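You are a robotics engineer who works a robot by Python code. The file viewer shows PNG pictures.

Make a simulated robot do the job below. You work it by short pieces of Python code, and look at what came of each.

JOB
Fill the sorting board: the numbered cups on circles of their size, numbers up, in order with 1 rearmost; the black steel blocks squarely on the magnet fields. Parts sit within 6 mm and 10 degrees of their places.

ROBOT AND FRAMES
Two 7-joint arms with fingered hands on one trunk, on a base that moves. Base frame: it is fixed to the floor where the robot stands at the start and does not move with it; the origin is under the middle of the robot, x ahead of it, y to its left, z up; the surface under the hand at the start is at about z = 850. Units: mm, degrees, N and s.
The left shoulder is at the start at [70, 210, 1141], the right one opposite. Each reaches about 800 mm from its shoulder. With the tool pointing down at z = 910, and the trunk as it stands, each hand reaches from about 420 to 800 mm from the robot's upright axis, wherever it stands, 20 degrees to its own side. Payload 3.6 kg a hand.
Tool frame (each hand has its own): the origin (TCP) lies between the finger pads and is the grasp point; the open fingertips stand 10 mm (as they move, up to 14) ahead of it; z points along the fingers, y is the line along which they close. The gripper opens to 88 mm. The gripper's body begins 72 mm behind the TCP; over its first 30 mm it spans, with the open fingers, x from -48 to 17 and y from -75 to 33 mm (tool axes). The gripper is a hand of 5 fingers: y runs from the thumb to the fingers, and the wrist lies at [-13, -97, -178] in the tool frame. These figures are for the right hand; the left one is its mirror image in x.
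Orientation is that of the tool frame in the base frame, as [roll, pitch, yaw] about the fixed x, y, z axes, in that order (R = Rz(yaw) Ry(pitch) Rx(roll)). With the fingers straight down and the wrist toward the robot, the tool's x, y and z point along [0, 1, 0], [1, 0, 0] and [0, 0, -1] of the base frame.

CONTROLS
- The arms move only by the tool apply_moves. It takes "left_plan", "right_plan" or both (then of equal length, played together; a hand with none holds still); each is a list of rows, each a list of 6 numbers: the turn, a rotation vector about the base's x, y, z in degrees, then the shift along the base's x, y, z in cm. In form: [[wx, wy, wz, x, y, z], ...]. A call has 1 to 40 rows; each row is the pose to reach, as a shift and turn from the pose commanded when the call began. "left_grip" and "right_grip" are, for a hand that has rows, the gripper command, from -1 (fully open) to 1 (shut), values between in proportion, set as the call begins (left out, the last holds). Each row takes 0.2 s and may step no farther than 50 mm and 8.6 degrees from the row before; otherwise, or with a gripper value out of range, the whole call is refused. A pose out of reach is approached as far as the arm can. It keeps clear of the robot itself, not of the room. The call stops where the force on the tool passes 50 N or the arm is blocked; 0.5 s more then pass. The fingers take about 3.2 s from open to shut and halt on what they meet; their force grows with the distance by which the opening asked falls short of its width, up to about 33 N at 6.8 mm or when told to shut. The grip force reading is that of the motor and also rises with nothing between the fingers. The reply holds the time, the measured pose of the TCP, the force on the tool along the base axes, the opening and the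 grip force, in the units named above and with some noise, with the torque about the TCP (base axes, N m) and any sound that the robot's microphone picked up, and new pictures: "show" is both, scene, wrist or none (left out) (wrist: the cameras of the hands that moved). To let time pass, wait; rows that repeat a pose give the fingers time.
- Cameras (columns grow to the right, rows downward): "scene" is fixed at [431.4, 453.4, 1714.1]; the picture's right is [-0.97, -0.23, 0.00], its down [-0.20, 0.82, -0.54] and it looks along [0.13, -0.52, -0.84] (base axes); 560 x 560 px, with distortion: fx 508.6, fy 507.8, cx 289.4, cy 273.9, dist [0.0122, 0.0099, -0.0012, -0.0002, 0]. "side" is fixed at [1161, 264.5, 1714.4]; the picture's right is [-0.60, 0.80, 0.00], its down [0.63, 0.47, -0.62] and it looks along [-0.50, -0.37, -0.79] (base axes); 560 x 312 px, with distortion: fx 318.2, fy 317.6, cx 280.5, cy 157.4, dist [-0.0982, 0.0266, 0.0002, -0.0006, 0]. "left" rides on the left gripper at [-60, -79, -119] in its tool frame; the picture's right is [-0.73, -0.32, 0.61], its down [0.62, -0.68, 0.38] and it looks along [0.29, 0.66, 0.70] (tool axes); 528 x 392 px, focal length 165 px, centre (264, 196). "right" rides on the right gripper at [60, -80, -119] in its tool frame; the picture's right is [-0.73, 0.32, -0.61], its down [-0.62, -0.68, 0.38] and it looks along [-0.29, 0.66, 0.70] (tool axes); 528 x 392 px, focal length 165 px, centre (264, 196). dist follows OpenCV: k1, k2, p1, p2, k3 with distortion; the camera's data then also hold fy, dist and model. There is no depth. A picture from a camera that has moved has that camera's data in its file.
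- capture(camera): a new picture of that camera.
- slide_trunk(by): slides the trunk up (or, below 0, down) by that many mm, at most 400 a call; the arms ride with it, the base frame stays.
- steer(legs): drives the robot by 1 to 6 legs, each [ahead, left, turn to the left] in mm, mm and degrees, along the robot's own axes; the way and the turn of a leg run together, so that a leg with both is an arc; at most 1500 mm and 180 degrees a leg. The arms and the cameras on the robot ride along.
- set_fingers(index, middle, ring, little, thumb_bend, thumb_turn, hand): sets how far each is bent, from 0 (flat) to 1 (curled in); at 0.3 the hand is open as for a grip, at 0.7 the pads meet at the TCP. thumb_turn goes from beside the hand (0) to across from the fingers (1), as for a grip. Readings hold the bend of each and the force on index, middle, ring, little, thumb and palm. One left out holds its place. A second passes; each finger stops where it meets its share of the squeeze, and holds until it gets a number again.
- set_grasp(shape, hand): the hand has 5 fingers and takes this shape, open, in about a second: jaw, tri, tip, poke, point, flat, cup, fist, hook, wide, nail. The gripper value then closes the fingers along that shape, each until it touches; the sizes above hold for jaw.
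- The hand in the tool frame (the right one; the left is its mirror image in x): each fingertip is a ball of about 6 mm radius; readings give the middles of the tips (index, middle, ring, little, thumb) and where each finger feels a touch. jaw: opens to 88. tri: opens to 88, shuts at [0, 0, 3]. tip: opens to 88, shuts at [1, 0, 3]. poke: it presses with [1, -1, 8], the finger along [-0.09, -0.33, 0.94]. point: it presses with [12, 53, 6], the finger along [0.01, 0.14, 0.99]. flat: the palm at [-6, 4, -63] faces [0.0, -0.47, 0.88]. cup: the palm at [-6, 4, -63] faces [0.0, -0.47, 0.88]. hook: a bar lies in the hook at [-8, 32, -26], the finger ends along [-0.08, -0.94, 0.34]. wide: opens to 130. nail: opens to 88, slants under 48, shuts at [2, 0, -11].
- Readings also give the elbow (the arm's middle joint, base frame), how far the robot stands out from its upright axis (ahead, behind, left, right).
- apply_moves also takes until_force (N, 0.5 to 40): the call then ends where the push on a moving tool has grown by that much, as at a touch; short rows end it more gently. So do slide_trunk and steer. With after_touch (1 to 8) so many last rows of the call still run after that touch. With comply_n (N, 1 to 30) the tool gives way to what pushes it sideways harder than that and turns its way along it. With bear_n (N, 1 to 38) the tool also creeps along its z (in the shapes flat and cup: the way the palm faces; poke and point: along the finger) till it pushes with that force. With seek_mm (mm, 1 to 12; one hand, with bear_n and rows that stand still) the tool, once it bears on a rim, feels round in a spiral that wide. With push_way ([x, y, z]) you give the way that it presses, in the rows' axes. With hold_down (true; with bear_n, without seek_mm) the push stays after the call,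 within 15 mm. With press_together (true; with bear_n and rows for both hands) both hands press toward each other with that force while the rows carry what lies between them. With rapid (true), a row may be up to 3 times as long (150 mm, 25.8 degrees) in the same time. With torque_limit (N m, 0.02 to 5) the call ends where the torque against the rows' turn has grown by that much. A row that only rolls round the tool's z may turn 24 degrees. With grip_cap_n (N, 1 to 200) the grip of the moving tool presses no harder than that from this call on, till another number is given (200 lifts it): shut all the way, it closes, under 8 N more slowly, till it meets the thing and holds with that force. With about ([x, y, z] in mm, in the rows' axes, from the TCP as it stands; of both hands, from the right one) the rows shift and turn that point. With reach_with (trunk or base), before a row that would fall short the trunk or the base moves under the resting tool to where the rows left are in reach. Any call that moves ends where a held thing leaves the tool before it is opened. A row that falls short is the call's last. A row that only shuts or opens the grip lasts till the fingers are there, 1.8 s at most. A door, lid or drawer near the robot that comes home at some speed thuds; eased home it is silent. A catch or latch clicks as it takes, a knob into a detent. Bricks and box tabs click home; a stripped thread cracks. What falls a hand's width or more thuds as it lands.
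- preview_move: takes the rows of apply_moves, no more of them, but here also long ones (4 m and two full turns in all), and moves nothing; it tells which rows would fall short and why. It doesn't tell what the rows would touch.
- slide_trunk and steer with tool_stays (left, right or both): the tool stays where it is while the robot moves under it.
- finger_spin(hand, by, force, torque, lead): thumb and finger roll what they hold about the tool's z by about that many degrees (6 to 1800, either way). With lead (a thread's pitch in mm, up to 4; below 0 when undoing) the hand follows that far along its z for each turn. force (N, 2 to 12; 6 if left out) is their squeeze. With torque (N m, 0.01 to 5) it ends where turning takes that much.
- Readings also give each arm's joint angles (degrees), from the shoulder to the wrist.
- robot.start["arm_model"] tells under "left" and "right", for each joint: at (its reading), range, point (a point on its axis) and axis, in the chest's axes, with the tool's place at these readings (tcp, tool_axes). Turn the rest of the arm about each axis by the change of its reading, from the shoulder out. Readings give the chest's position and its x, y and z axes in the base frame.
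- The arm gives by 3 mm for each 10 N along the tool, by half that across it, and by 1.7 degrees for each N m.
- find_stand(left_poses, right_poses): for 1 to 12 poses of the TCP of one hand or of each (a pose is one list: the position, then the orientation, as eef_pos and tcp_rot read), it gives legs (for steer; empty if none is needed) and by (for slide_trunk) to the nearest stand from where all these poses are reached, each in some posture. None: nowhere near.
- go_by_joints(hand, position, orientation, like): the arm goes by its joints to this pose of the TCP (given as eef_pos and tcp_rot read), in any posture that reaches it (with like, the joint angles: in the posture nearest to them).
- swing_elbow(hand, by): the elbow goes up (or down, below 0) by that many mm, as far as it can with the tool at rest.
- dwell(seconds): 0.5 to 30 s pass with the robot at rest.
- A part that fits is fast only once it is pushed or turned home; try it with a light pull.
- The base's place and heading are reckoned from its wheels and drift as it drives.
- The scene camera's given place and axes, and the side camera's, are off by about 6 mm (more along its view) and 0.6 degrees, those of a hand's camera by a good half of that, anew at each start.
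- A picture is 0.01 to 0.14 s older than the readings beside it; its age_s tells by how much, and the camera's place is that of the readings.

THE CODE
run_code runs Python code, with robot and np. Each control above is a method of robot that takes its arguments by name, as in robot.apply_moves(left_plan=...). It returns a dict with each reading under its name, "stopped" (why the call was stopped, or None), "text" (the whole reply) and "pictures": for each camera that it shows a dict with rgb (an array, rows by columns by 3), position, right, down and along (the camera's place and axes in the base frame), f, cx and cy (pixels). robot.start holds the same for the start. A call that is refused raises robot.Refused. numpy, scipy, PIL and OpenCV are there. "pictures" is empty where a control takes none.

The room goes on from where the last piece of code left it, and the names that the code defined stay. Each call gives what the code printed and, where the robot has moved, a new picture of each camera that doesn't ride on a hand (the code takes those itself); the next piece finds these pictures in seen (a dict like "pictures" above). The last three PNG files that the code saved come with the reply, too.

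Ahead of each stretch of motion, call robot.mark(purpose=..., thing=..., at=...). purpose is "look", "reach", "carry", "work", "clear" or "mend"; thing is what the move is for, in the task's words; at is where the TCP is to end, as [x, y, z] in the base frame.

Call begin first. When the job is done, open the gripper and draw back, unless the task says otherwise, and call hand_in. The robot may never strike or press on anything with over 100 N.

Request:
begin()

```text
The code runs in /workdir/runs/start0.
time_s: 0.0
left_eef_pos: [421.1, 242.6, 1028.6]
left_tcp_rot: [-179.9, 0.0, 90.0]
left_contact_force: [0.3, -0.1, 0.3]
left_moment: [-0.01, -0.01, -0.01]
left_grip_width: 87.7
left_grip_force: 0.0
left_shape: jaw
left_bend: [0.3, 0.3, 0.3, 0.3, 0.3, 0.97]
left_finger forces: [0.1, 0.1, 0.0, 0.0, 0.0, 0.0]
left_fingertips: [[-5.6, 49.7, 2.5], [8.6, 49.6, 2.9], [22.6, 50.3, 0.2], [35.9, 48.4, -15.6], [-0.2, -49.8, 1.0]]
left_joint angles: [101.8, 76.0, -86.7, 139.2, 69.8, -80.9, 64.6]
left_elbow: [169.1, 502.7, 1165.1]
right_eef_pos: [552.3, -138.3, 1116.6]
right_tcp_rot: [-180.0, 0.1, 90.0]
right_contact_force: [-0.4, 0.2, -0.2]
right_moment: [0.0, 0.01, -0.01]
right_grip_width: 87.8
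right_grip_force: 0.0
right_shape: jaw
right_bend: [0.3, 0.3, 0.3, 0.3, 0.3, 0.97]
right_finger forces: [0.0, 0.0, 0.0, 0.0, 0.1, 0.0]
right_fingertips: [[4.9, 49.0, 2.0], [-9.8, 50.8, 3.1], [-23.4, 50.1, 0.9], [-36.0, 48.7, -15.8], [-0.4, -50.5, 1.0]]
right_joint angles: [114.7, 41.9, -93.4, 103.6, 78.2, -80.9, 62.9]
right_elbow: [297.8, -396.7, 1244.0]
trunk travel left (down, up): [-677.0, 263.0]
robot x, y, heading: [1.3, 4.9, -0.1]
stands out: [615.0, 267.0, 565.0, 458.0]
chest position: [2.9, 0.1, 1141.4]
chest axes: [[1.0, 0.0, -0.0025], [0.0, 1.0, -0.0005], [0.0025, 0.0005, 1.0]]
at 0 s; pictures: scene, side
```

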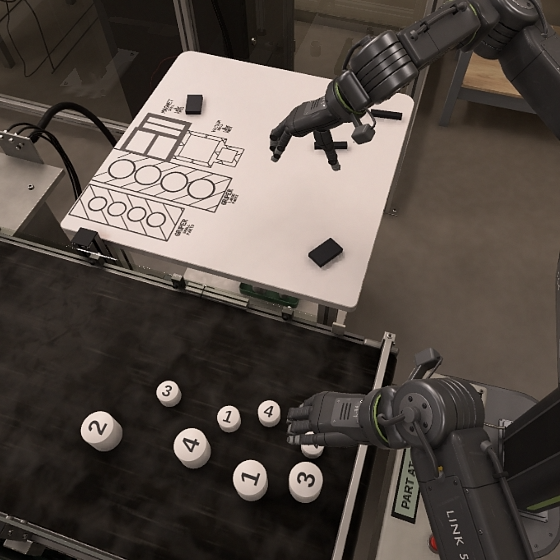

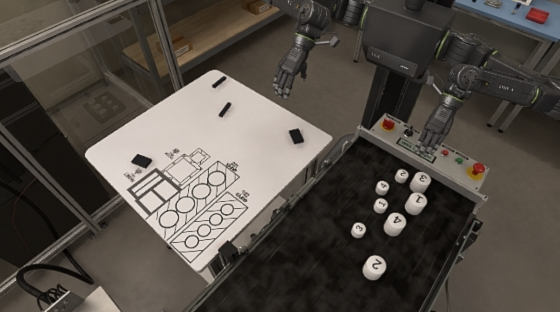

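```python
import cv2, json
from PIL import Image
print(robot.start.keys())
print(robot.start['text'])
print(robot.start['arm_model'])
P={}
for c in ['scene','side','left','right']:
    r=robot.capture(camera=c)
    P[c]=r['pictures'][c]
    print(c,{k:v for k,v in P[c].items() if k!='rgb'})
def save(name,img,s=1):
    im=Image.fromarray(img)
    if s!=1: im=im.resize((int(im.width*s),int(im.height*s)),Image.BICUBIC)
    im.save(name)
save('scene.png',P['scene']['rgb'],2)
save('left.png',P['left']['rgb'],2)
save('right.png',P['right']['rgb'],2)
```

```text
dict_keys(['stopped', 'text', 'time_s', 'left_eef_pos', 'left_tcp_rot', 'left_contact_force', 'left_moment', 'left_grip_width', 'left_grip_force', 'left_shape', 'left_bend', 'left_finger forces', 'left_fingertips', 'left_joint angles', 'left_elbow', 'right_eef_pos', 'right_tcp_rot', 'right_contact_force', 'right_moment', 'right_grip_width', 'right_grip_force', 'right_shape', 'right_bend', 'right_finger forces', 'right_fingertips', 'right_joint angles', 'right_elbow', 'trunk travel left (down, up)', 'robot x, y, heading', 'stands out', 'chest position', 'chest axes', 'pictures', 'arm_model'])
time_s: 0.0
left_eef_pos: [421.1, 242.6, 1028.6]
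left_tcp_rot: [-179.9, 0.0, 90.0]
left_contact_force: [0.3, -0.1, 0.3]
left_moment: [-0.01, -0.01, -0.01]
left_grip_width: 87.7
left_grip_force: 0.0
left_shape: jaw
left_bend: [0.3, 0.3, 0.3, 0.3, 0.3, 0.97]
left_finger forces: [0.1, 0.1, 0.0, 0.0, 0.0, 0.0]
left_fingertips: [[-5.6, 49.7, 2.5], [8.6, 49.6, 2.9], [22.6, 50.3, 0.2], [35.9, 48.4, -15.6], [-0.2, -49.8, 1.0]]
left_joint angles: [101.8, 76.0, -86.7, 139.2, 69.8, -80.9, 64.6]
left_elbow: [169.1, 502.7, 1165.1]
right_eef_pos: [552.3, -138.3, 1116.6]
right_tcp_rot: [-180.0, 0.1, 90.0]
right_contact_force: [-0.4, 0.2, -0.2]
right_moment: [0.0, 0.01, -0.01]
right_grip_width: 87.8
right_grip_force: 0.0
right_shape: jaw
right_bend: [0.3, 0.3, 0.3, 0.3, 0.3, 0.97]
right_finger forces: [0.0, 0.0, 0.0, 0.0, 0.1, 0.0]
right_fingertips: [[4.9, 49.0, 2.0], [-9.8, 50.8, 3.1], [-23.4, 50.1, 0.9], [-36.0, 48.7, -15.8], [-0.4, -50.5, 1.0]]
right_joint angles: [114.7, 41.9, -93.4, 103.6, 78.2, -80.9, 62.9]
right_elbow: [297.8, -396.7, 1244.0]
trunk travel left (down, up): [-677.0, 263.0]
robot x, y, heading: [1.3, 4.9, -0.1]
stands out: [615.0, 267.0, 565.0, 458.0]
chest position: [2.9, 0.1, 1141.4]
chest axes: [[1.0, 0.0, -0.0025], [0.0, 1.0, -0.0005], [0.0025, 0.0005, 1.0]]
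{'left': {'at': [101.85, 76.04, -86.73, 139.2, 69.81, -80.89, 64.61], 'range': [[-66.0, 170.0], [-23.0, 147.0], [-147.0, 147.0], [2.0, 144.0], [-164.0, 164.0], [-81.0, 81.0], [-172.0, 172.0]], 'point': [[67.2, 141.8, 0.4], [67.2, 209.7, 0.4], [88.9, 299.0, 5.1], [166.8, 500.4, 23.4], [232.2, 430.5, 42.1], [318.0, 253.8, 67.8], [351.2, 253.8, 24.0]], 'axis': [[0.0, -1.0, -0.0005], [-0.2078, -0.0005, 0.9782], [-0.2359, -0.9705, -0.0506], [0.2615, -0.0133, -0.9651], [-0.433, 0.892, -0.1296], [-0.7193, -0.4286, -0.5467], [-0.6049, -0.0005, 0.7963]], 'slides': [False, False, False, False, False, False, False], 'tcp': [415.6, 241.3, -109.7], 'tool_axes': [[-0.0001, 1.0, 0.0005], [1.0, 0.0001, 0.0039], [0.0039, 0.0005, -1.0]]}, 'right': {'at': [114.74, 41.95, -93.41, 103.61, 78.2, -80.92, 62.88], 'range': [[-66.0, 170.0], [-23.0, 147.0], [-147.0, 147.0], [2.0, 144.0], [-164.0, 164.0], [-81.0, 81.0], [-172.0, 172.0]], 'point': [[67.2, -142.9, 0.2], [67.2, -210.8, 0.2], [129.3, -272.4, 29.0], [292.5, -394.3, 102.7], [358.2, -326.3, 126.8], [448.1, -152.3, 156.0], [481.4, -152.2, 112.2]], 'axis': [[0.0, -1.0, -0.0005], [0.4208, 0.0004, -0.9072], [0.6747, -0.6686, 0.3126], [-0.3839, 0.0438, 0.9223], [0.4539, 0.8788, 0.1472], [0.7086, -0.4562, 0.5383], [0.6051, 0.0004, -0.7962]], 'slides': [False, False, False, False, False, False, False], 'tcp': [545.7, -139.6, -21.4], 'tool_axes': [[0.0001, 1.0, 0.0006], [1.0, -0.0001, 0.0041], [0.0041, 0.0006, -1.0]]}}
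scene {'position': array([ 431.4,  453.4, 1714.1]), 'right': array([-0.9724, -0.2335,  0.    ]), 'down': array([-0.1969,  0.82  , -0.5375]), 'along': array([ 0.1255, -0.5226, -0.8433]), 'f': 508.6, 'cx': 289.4, 'cy': 273.9, 'fy': 507.8, 'dist': array([ 0.0122,  0.0099, -0.0012, -0.0002,  0.    ]), 'model': 'radial', 'age_s': 0.071}
side {'position': array([1161. ,  264.5, 1714.4]), 'right': array([-0.5988,  0.8009,  0.    ]), 'down': array([ 0.6292,  0.4704, -0.6187]), 'along': array([-0.4955, -0.3705, -0.7856]), 'f': 318.2, 'cx': 280.5, 'cy': 157.4, 'fy': 317.6, 'dist': array([-0.0982,  0.0266,  0.0002, -0.0006,  0.    ]), 'model': 'radial', 'age_s': 0.095}
left {'position': array([ 341.3,  181.9, 1148.6]), 'right': array([-0.3241, -0.7259, -0.6066]), 'down': array([-0.6827,  0.6234, -0.3812]), 'along': array([ 0.6548,  0.2906, -0.6977]), 'f': 165.3, 'cx': 264.0, 'cy': 196.0, 'age_s': 0.019}
right {'position': array([ 473.2,  -79.2, 1235.6]), 'right': array([ 0.3226, -0.7256,  0.6078]), 'down': array([-0.681 , -0.6239, -0.3835]), 'along': array([ 0.6575, -0.2901, -0.6954]), 'f': 165.3, 'cx': 264.0, 'cy': 196.0, 'age_s': 0.037}
at 0 s; pictures: scene.png, left.png, right.png
```

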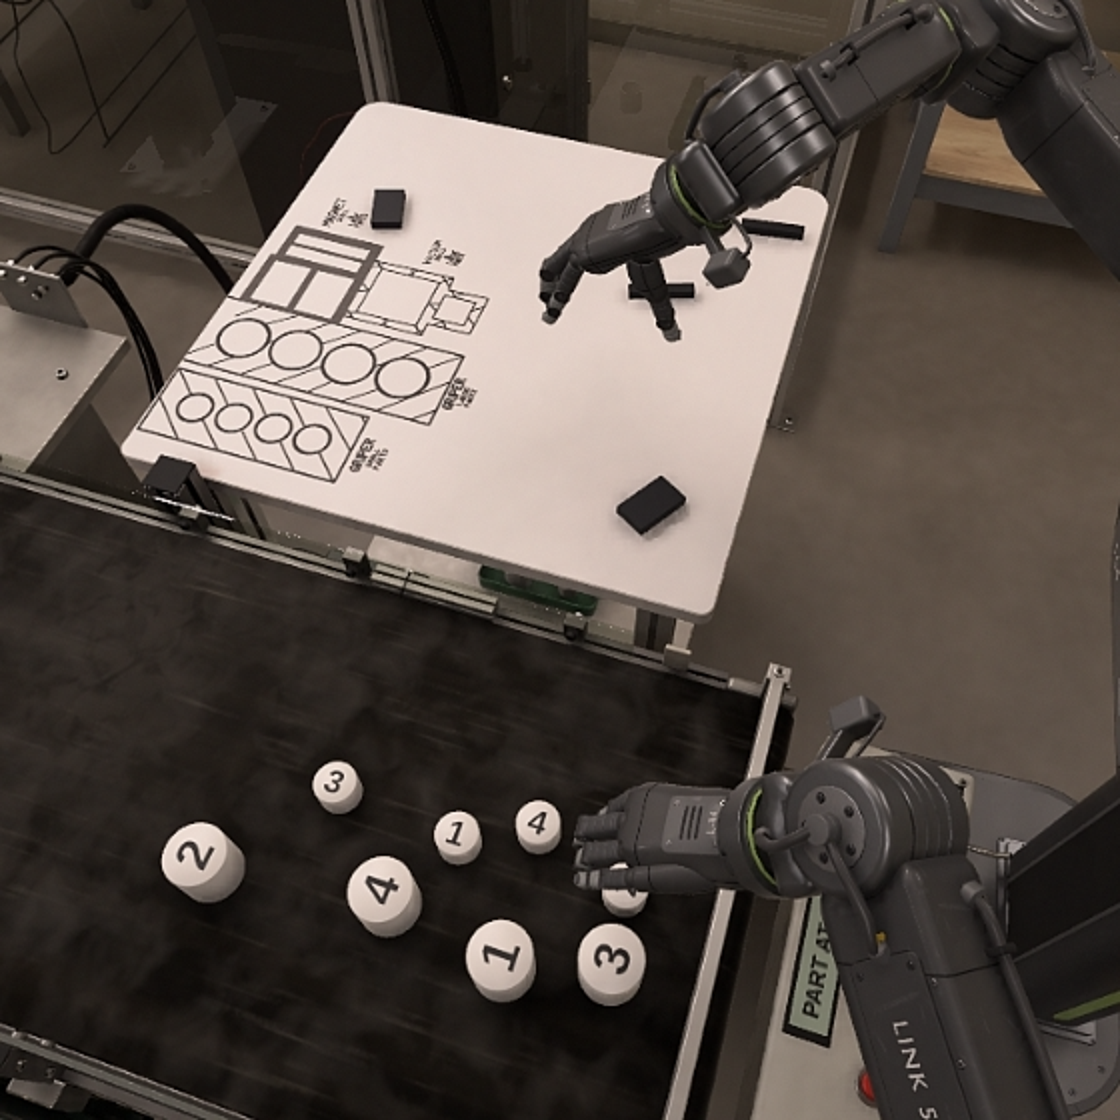

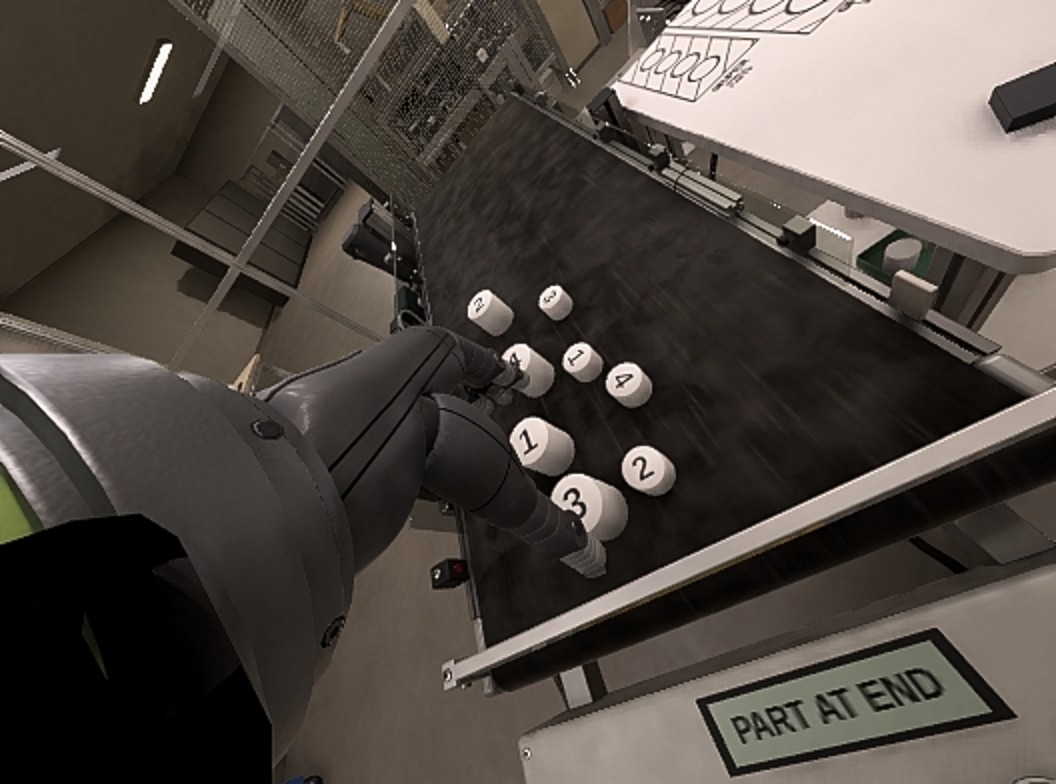

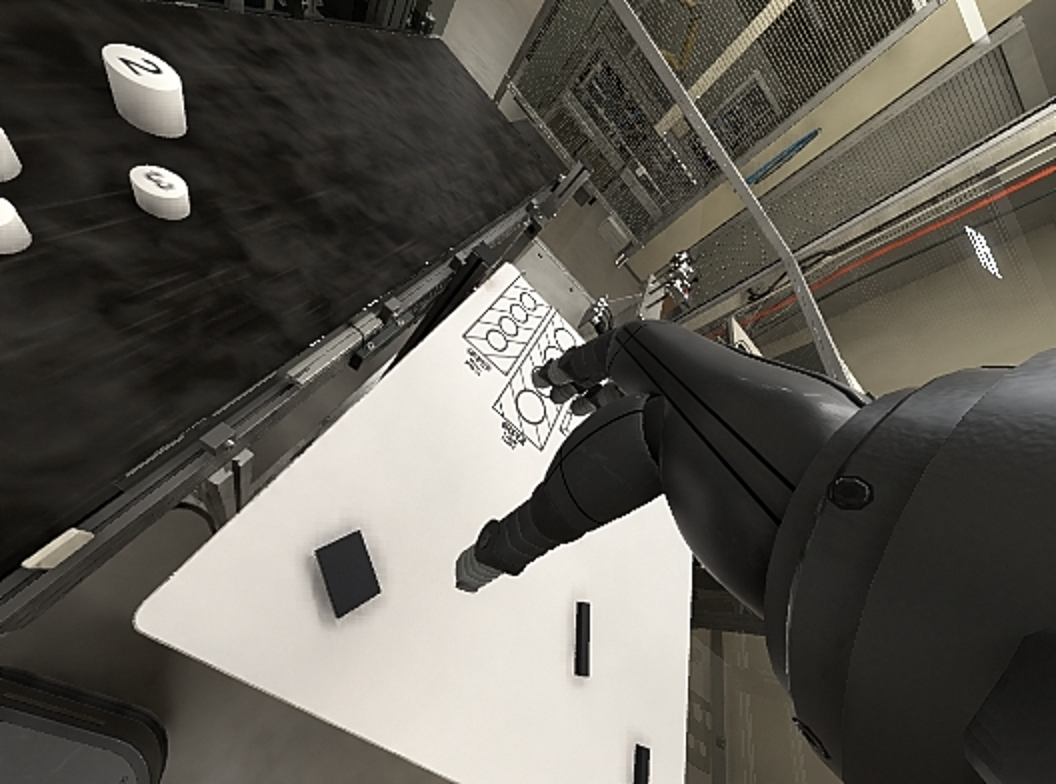

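```python
def cap(c,n=1):
    ps=[robot.capture(camera=c)['pictures'][c] for _ in range(n)]
    p=dict(ps[-1]); 
    p['rgbf']=np.mean([q['rgb'].astype(np.float32) for q in ps],0)
    p['rgb']=np.clip(p['rgbf']+.5,0,255).astype(np.uint8)
    for k in ['position','right','down','along']:
        p[k]=np.mean([q[k] for q in ps],0)
    return p
P0={c:cap(c,6) for c in ['scene','side','left','right']}
def KD(p):
    K=np.array([[p['f'],0,p['cx']],[0,p.get('fy',p['f']),p['cy']],[0,0,1.]])
    return K,np.array(p.get('dist',np.zeros(5)),float)
def Rm(p):
    R=np.array([p['right'],p['down'],p['along']],float)
    u,s,vt=np.linalg.svd(R); return u@vt
def proj(p,X):
    X=np.asarray(X,float); sh=X.shape[:-1]
    c=(X.reshape(-1,3)-p['position'])@Rm(p).T
    K,D=KD(p)
    x=c[:,0]/c[:,2]; y=c[:,1]/c[:,2]; r2=x*x+y*y
    k=1+D[0]*r2+D[1]*r2**2+D[4]*r2**3
    xd=x*k+2*D[2]*x*y+D[3]*(r2+2*x*x); yd=y*k+D[2]*(r2+2*y*y)+2*D[3]*x*y
    return np.stack([K[0,0]*xd+K[0,2],K[1,1]*yd+K[1,2]],-1).reshape(sh+(2,))
def ray(p,uv):
    K,D=KD(p); uv=np.asarray(uv,float).reshape(-1,1,2)
    n=cv2.undistortPointsIter(uv,K,D,None,None,(cv2.TERM_CRITERIA_COUNT,50,1e-9)).reshape(-1,2)
    d=np.c_[n,np.ones(len(n))]@Rm(p)
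    return d/np.linalg.norm(d,axis=1,keepdims=True)
def onz(p,uv,z):
    d=ray(p,uv); t=(z-p['position'][2])/d[:,2]
    return p['position']+d*t[:,None]
def ortho(p,x0,x1,y0,y1,z,s):
    # picture: up = +x, left = +y
    xs=x1-(np.arange(int((x1-x0)*s))+.5)/s; ys=y1-(np.arange(int((y1-y0)*s))+.5)/s
    X,Y=np.meshgrid(xs,ys,indexing='ij')
    uv=proj(p,np.stack([X,Y,np.full_like(X,z)],-1)).astype(np.float32)
    return cv2.remap(p['rgb'],uv[...,0],uv[...,1],cv2.INTER_CUBIC)
def crop(p,u0,v0,u1,v1,s,grid=10):
    im=cv2.resize(p['rgb'][v0:v1,u0:u1],None,fx=s,fy=s,interpolation=cv2.INTER_CUBIC).copy()
    if grid:
        for u in range((u0//grid+1)*grid,u1,grid):
            x=int((u-u0+.5)*s); cv2.line(im,(x,0),(x,8),(255,255,0),1); cv2.putText(im,str(u),(x-12,20),0,.35,(255,0,0),1)
        for v in range((v0//grid+1)*grid,v1,grid):
            y=int((v-v0+.5)*s); cv2.line(im,(0,y),(8,y),(255,255,0),1); cv2.putText(im,str(v),(10,y+4),0,.35,(255,0,0),1)
    return im
save('a.png',crop(P0['scene'],55,85,255,255,6))
save('b.png',crop(P0['side'],100,130,270,280,7))
save('c.png',crop(P0['side'],180,50,480,300,4,20))
```

```text
at 0 s; pictures: a.png, b.png, c.png
```

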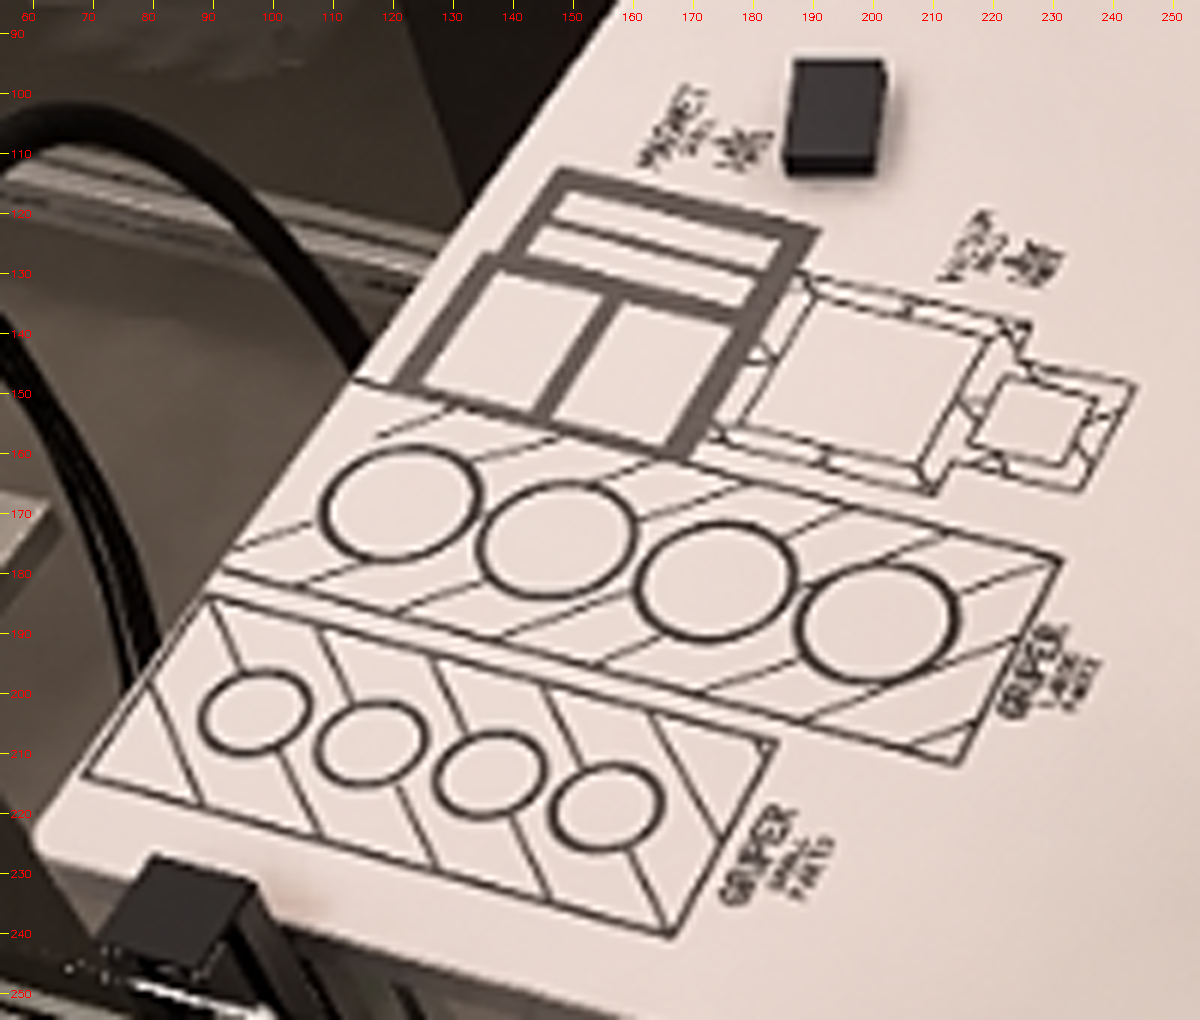

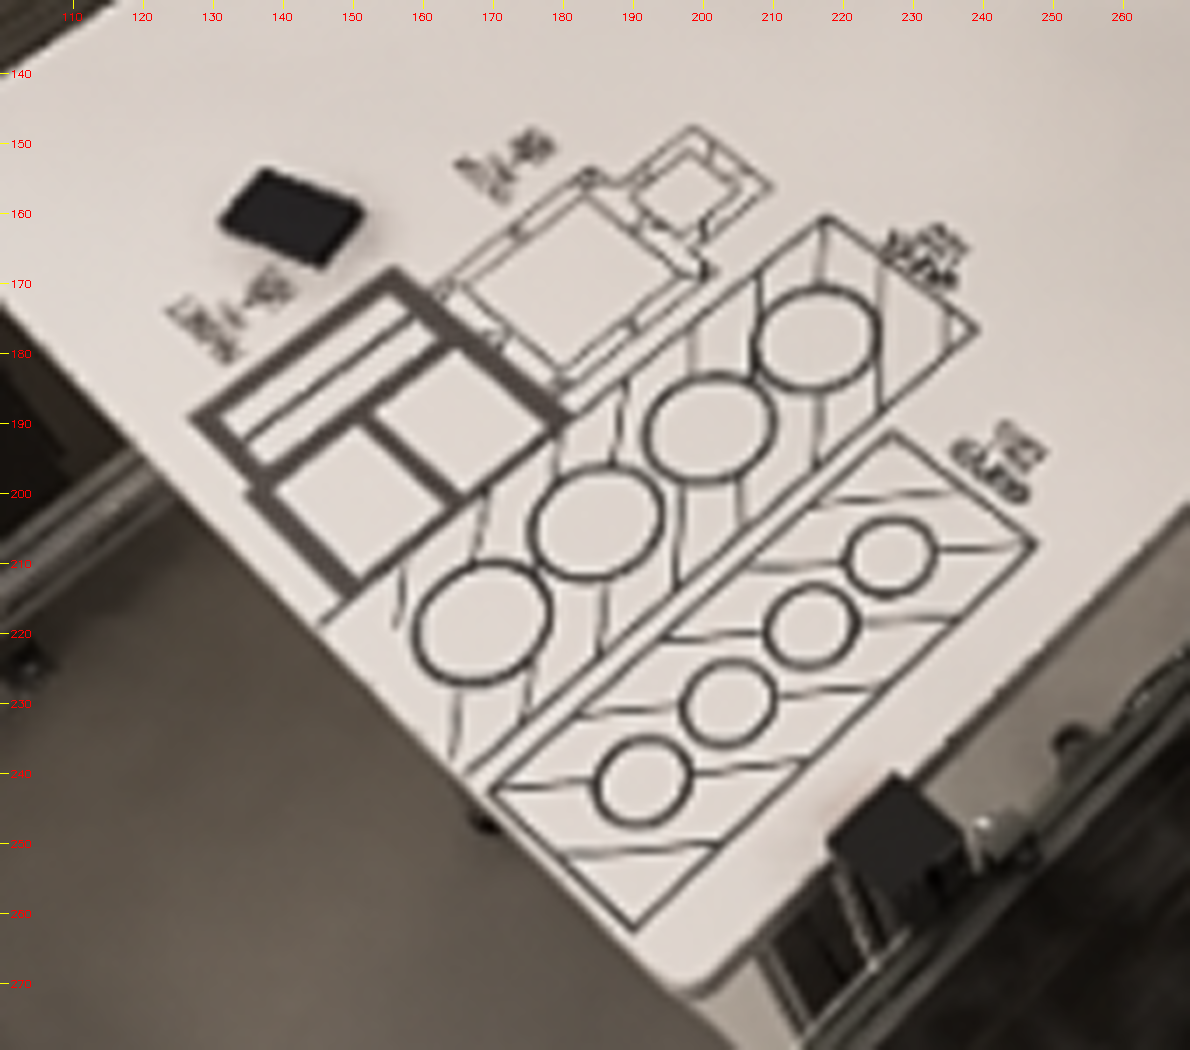

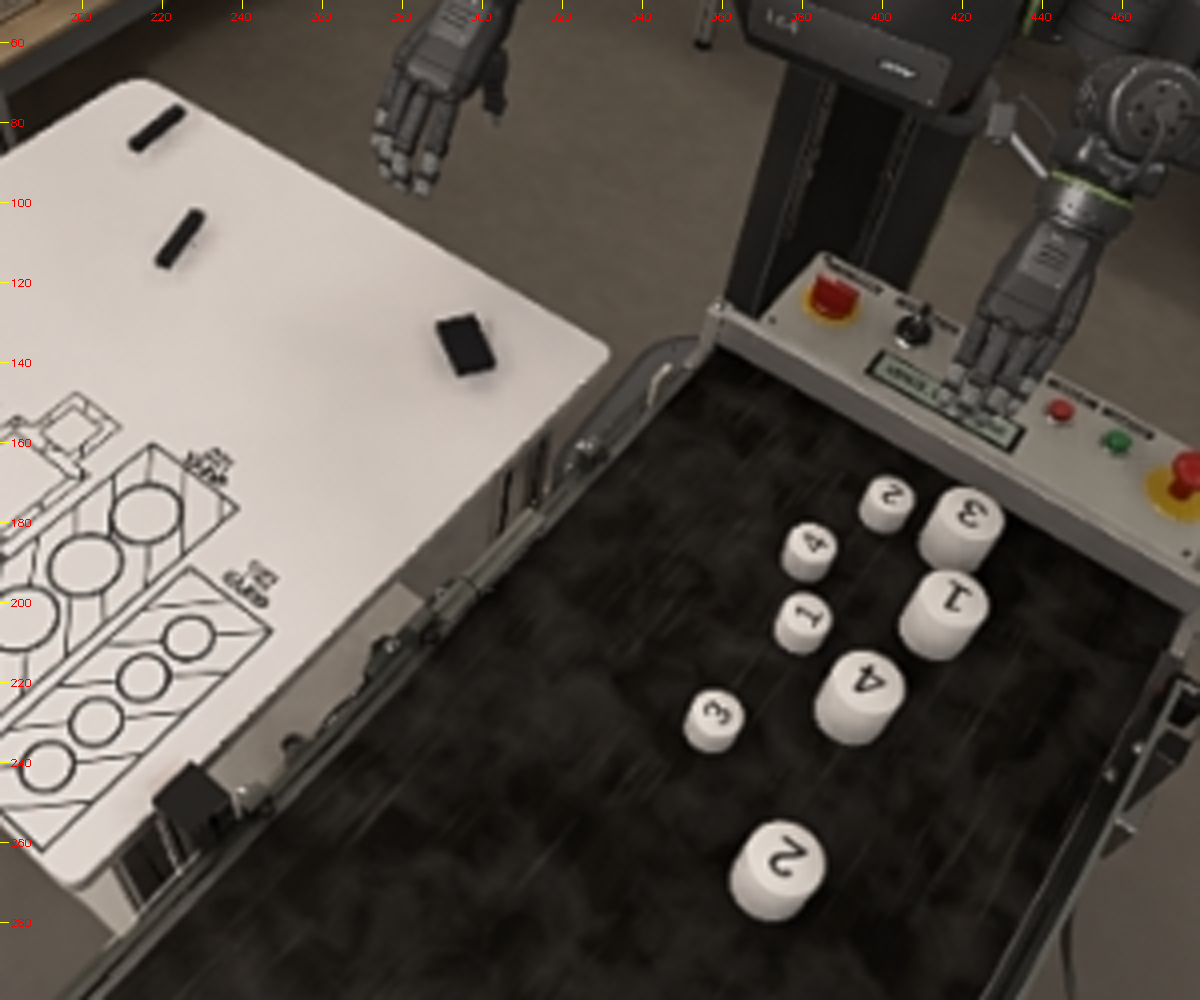

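```python
def tri(obs):
    A=np.zeros((3,3));b=np.zeros(3)
    for p,uv in obs:
        d=ray(p,uv)[0]; M=np.eye(3)-np.outer(d,d); A+=M; b+=M@p['position']
    X=np.linalg.solve(A,b)
    return X,[np.round(proj(p,X)-uv,1) for p,uv in obs]
sa=dict(L1=(401,504),L2=(557,540),L3=(715,581),L4=(877,623),S1=(255,712),S2=(371,744),S3=(489,775),S4=(607,807),c1=(1062,560),c2=(958,765),c3=(211,595),c4=(777,742),c5=(671,937),c6=(82,776))
sb=dict(L1=(482,623),L2=(596,523),L3=(709,428),L4=(817,339),S1=(642,782),S2=(728,703),S3=(811,626),S4=(890,557),c1=(827,216),c2=(977,329),c3=(490,791),c4=(891,433),c5=(1036,544),c6=(634,930))
np.set_printoptions(precision=1,suppress=True,linewidth=150)
for k in sa:
    ua=np.array(sa[k])/6+[54.5,84.5]; ub=np.array(sb[k])/7+[99.5,129.5]
    print(k,*tri([(P0['scene'],ua),(P0['side'],ub)]))
save('a.png',crop(P0['scene'],70,370,340,510,5))
save('b.png',crop(P0['left'],220,130,350,290,7))
save('c.png',crop(P0['right'],140,120,340,392,4))
```

```text
L1 [1009.1 -277.3  845. ] [array([ 0. , -0.1]), array([0. , 0.1])]
L2 [ 943.6 -274.3  844.7] [array([ 0.1, -0.2]), array([0.1, 0.1])]
L3 [ 877.  -268.9  845. ] [array([ 0.1, -0.3]), array([0.1, 0.2])]
L4 [ 810.4 -263.7  844.5] [array([ 0.1, -0.4]), array([0.1, 0.2])]
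S1 [1018.  -166.1  846.3] [array([ 0.1, -0.2]), array([0.1, 0.1])]
S2 [ 970.5 -162.6  846.1] [array([ 0.2, -0.4]), array([0.2, 0.3])]
S3 [ 922.7 -159.2  846.5] [array([ 0.2, -0.5]), array([0.2, 0.3])]
S4 [ 876.3 -155.9  845.1] [array([ 0.2, -0.4]), array([0.1, 0.2])]
c1 [ 752.6 -312.9  842.2] [array([ 0.1, -0.4]), array([0.1, 0.2])]
c2 [ 759.7 -206.9  842.9] [array([ 0.3, -0.6]), array([0.2, 0.4])]
c3 [1059.6 -215.5  845.1] [array([-0.1,  0.1]), array([-0.1, -0.1])]
c4 [ 827.6 -200.3  843.7] [array([ 0.1, -0.3]), array([0.1, 0.2])]
c5 [ 832.8 -107.4  845.3] [array([ 0.4, -0.8]), array([0.3, 0.5])]
c6 [1064.6 -122.1  847.9] [array([ 0.1, -0.2]), array([0.1, 0.1])]
at 0 s; pictures: a.png, b.png, c.png
```

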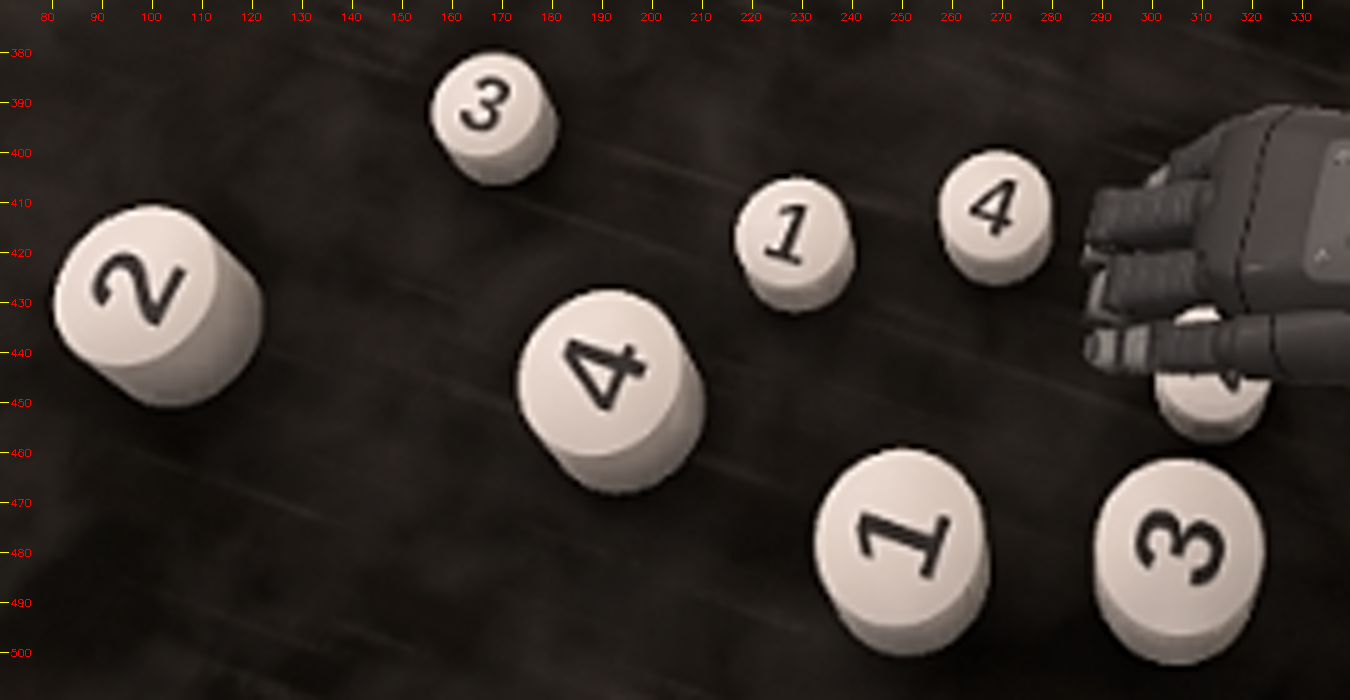

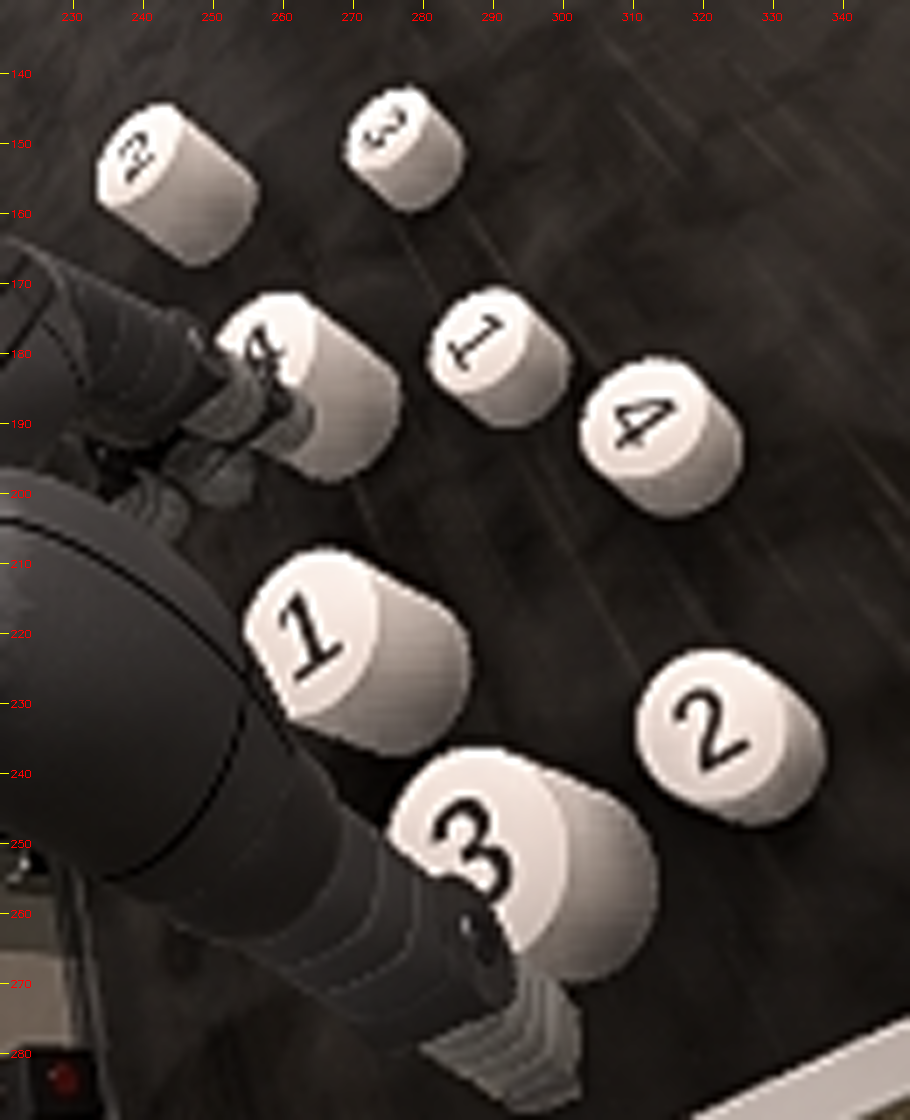

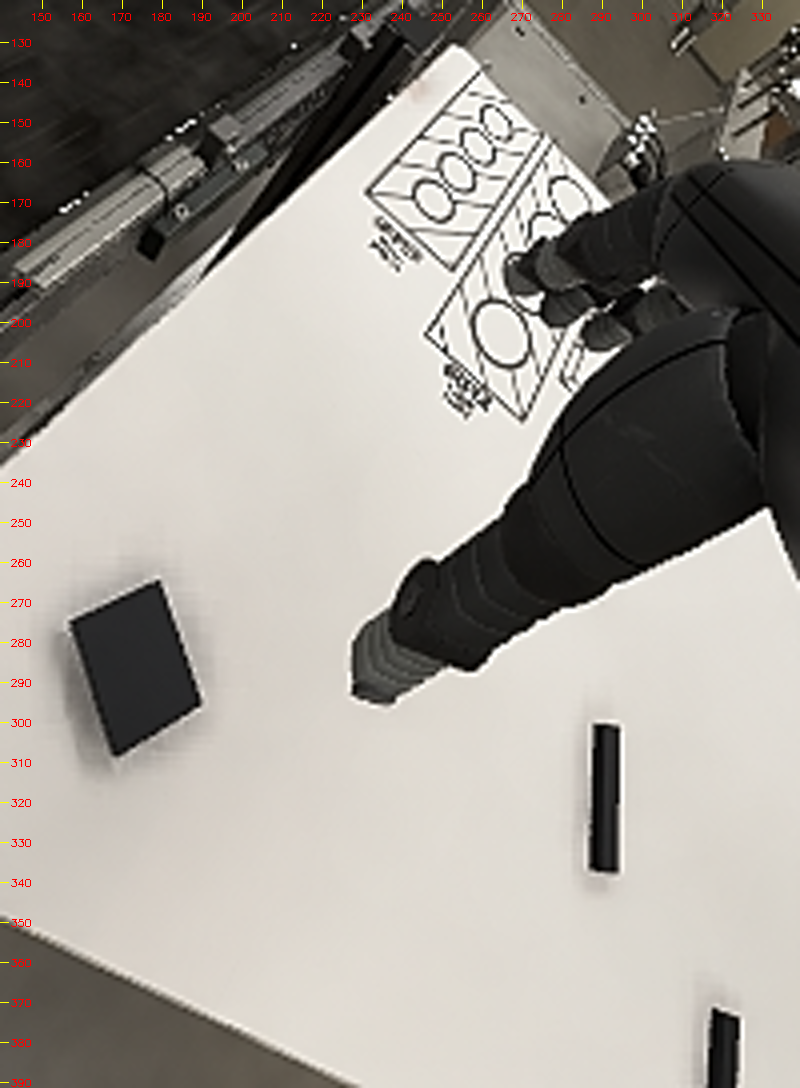

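```python
ca=dict(l2=(135,286),l4=(600,373),l1=(900,537),l3=(1179,547),s3=(487,104),s1=(793,232),s4=(996,205))
cb=dict(l2=(784,857),l4=(867,681),l1=(953,598),l3=(970,513),s3=(717,712),s1=(807,613),s4=(813,542),s2=(891,495))
cl=dict(l2=(136,155),l1=(310,636),s3=(387,128),s1=(479,340),s4=(642,417),s2=(711,727))
for k in cb:
    obs=[(P0['side'],np.array(cb[k])/4+[179.5,49.5])]
    if k in ca: obs.append((P0['scene'],np.array(ca[k])/5+[69.5,369.5]))
    if k in cl: obs.append((P0['left'],np.array(cl[k])/7+[219.5,129.5]))
    print(k,*tri(obs), tri(obs[:2])[0])
def ogrid(p,x0,x1,y0,y1,z,s,g=50):
    im=ortho(p,x0,x1,y0,y1,z,s).copy()
    for x in range((x0//g+1)*g,x1,g):
        v=int((x1-x)*s); cv2.line(im,(0,v),(10,v),(255,255,0),1); cv2.putText(im,str(x),(12,v+4),0,.4,(255,0,0),1)
    for y in range((y0//g+1)*g,y1,g):
        u=int((y1-y)*s); cv2.line(im,(u,0),(u,10),(255,255,0),1); cv2.putText(im,str(y),(u-14,22),0,.4,(255,0,0),1)
    return im
save('a.png',ogrid(P0['scene'],200,1200,-850,600,845,1))
save('b.png',ogrid(P0['side'],200,1200,-850,600,845,1))
save('c.png',P0['side']['rgb'],2.5)
```

```text
l2 [782.9 297.  898.3] [array([1.4, 1.3]), array([ 1.6, -2.1]), array([ 0.2, -0.3])] [783.  296.5 898.2]
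l4 [630.4 287.  896.5] [array([1.2, 1.3]), array([ 1.6, -2.9])] [630.4 287.  896.5]
l1 [526.3 311.3 896. ] [array([1.1, 1.1]), array([ 1.1, -3.6]), array([-0.1,  0.6])] [525.6 311.7 894.9]
l3 [442.2 293.6 894.2] [array([1.4, 1.3]), array([ 1.7, -3.7])] [442.2 293.6 894.2]
s3 [704.1 208.1 875.5] [array([1. , 0.9]), array([ 0.8, -1.9]), array([ 0.2, -0.1])] [703.9 207.7 874.4]
s1 [590.1 225.  875.7] [array([1.2, 0.9]), array([ 0.6, -2.7]), array([0.3, 0.3])] [589.3 224.6 873.4]
s4 [527.8 200.2 875.8] [array([1.2, 0.8]), array([ 0., -3.]), array([0.5, 0.7])] [526.1 199.6 871.9]
s2 [447.5 229.6 877.8] [array([0.5, 0.1]), array([ 0.7, -0.6])] [447.5 229.6 877.8]
at 0 s; pictures: a.png, b.png, c.png
```

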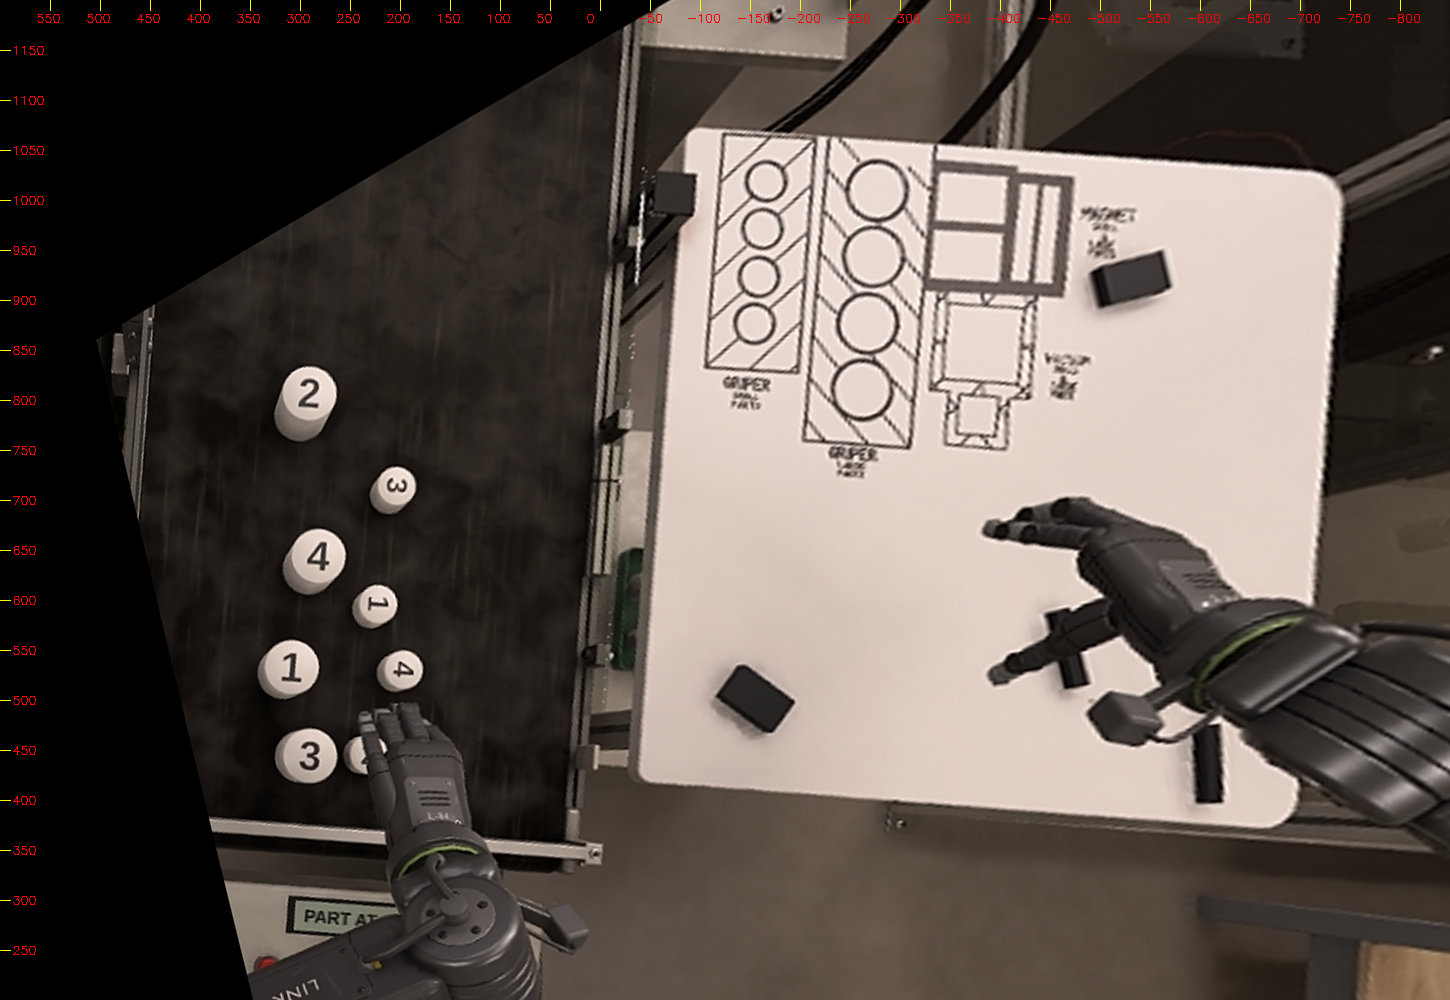

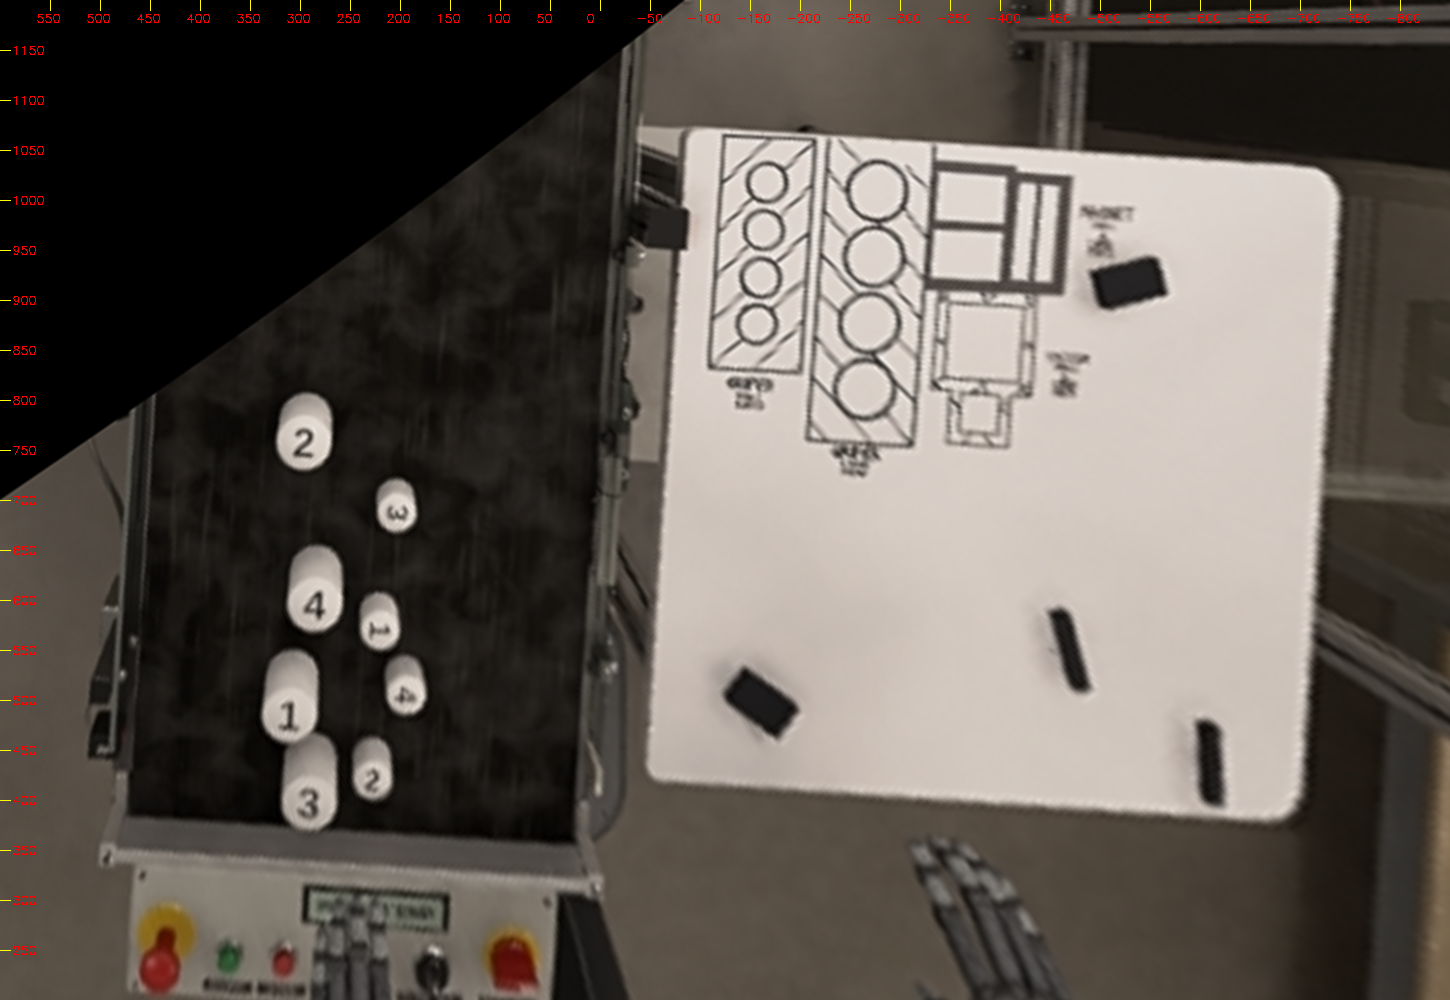

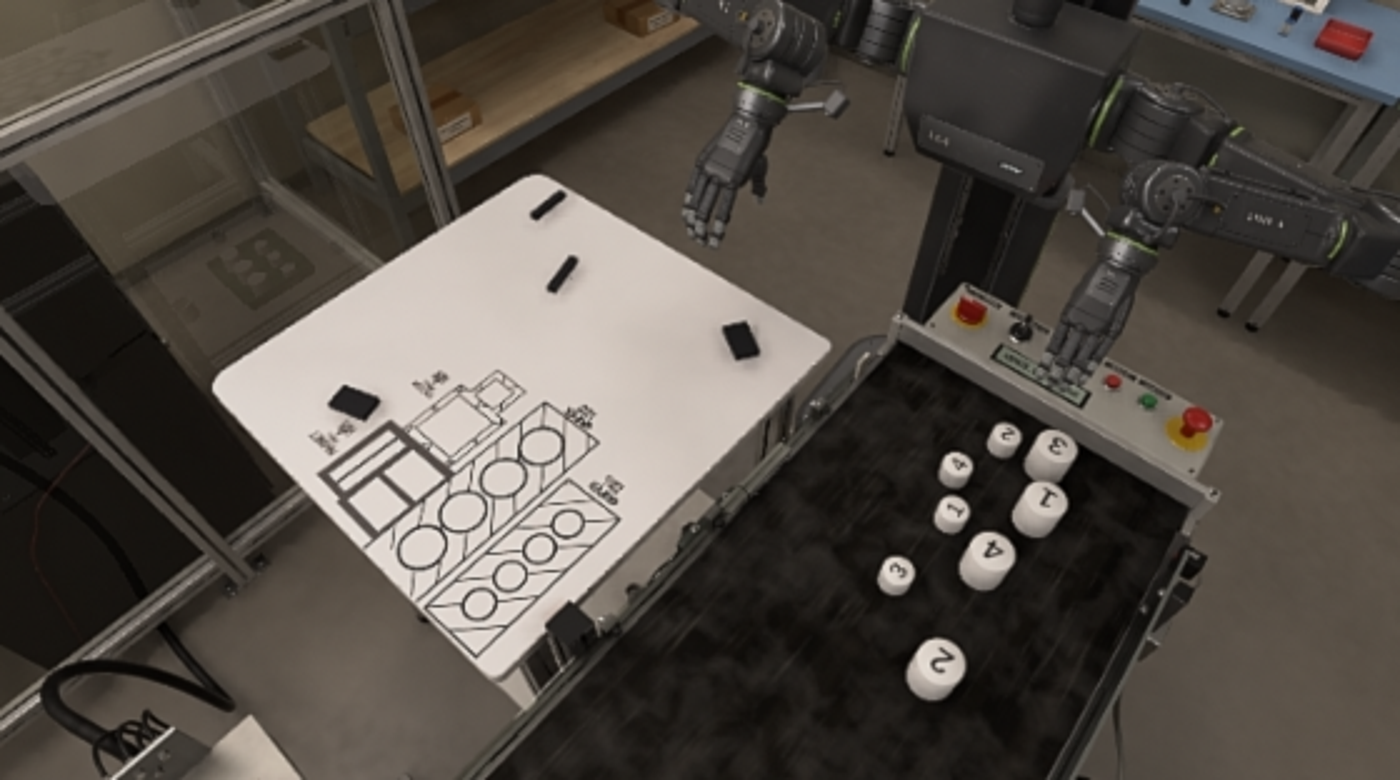

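```python
def gam(im,g=0.55): return (255*(im/255.)**g).astype(np.uint8)
save('a.png',gam(crop(P0['scene'],260,120,560,560,3,20)))
save('b.png',gam(crop(P0['right'],0,0,528,392,2.5,20)))
save('c.png',gam(crop(P0['left'],0,0,528,392,2.5,20)))
print(robot.find_stand(left_poses=[[1018,-166,880,180,0,90],[783,297,880,180,0,135],[442,293,880,180,0,135]])['text'])
```

```text
legs: [[150.0, -225.0, 0.0], [0.0, 0.0, -60.0]]
by: -100.0
at 0 s; pictures: scene, side, a.png, b.png, c.png
```

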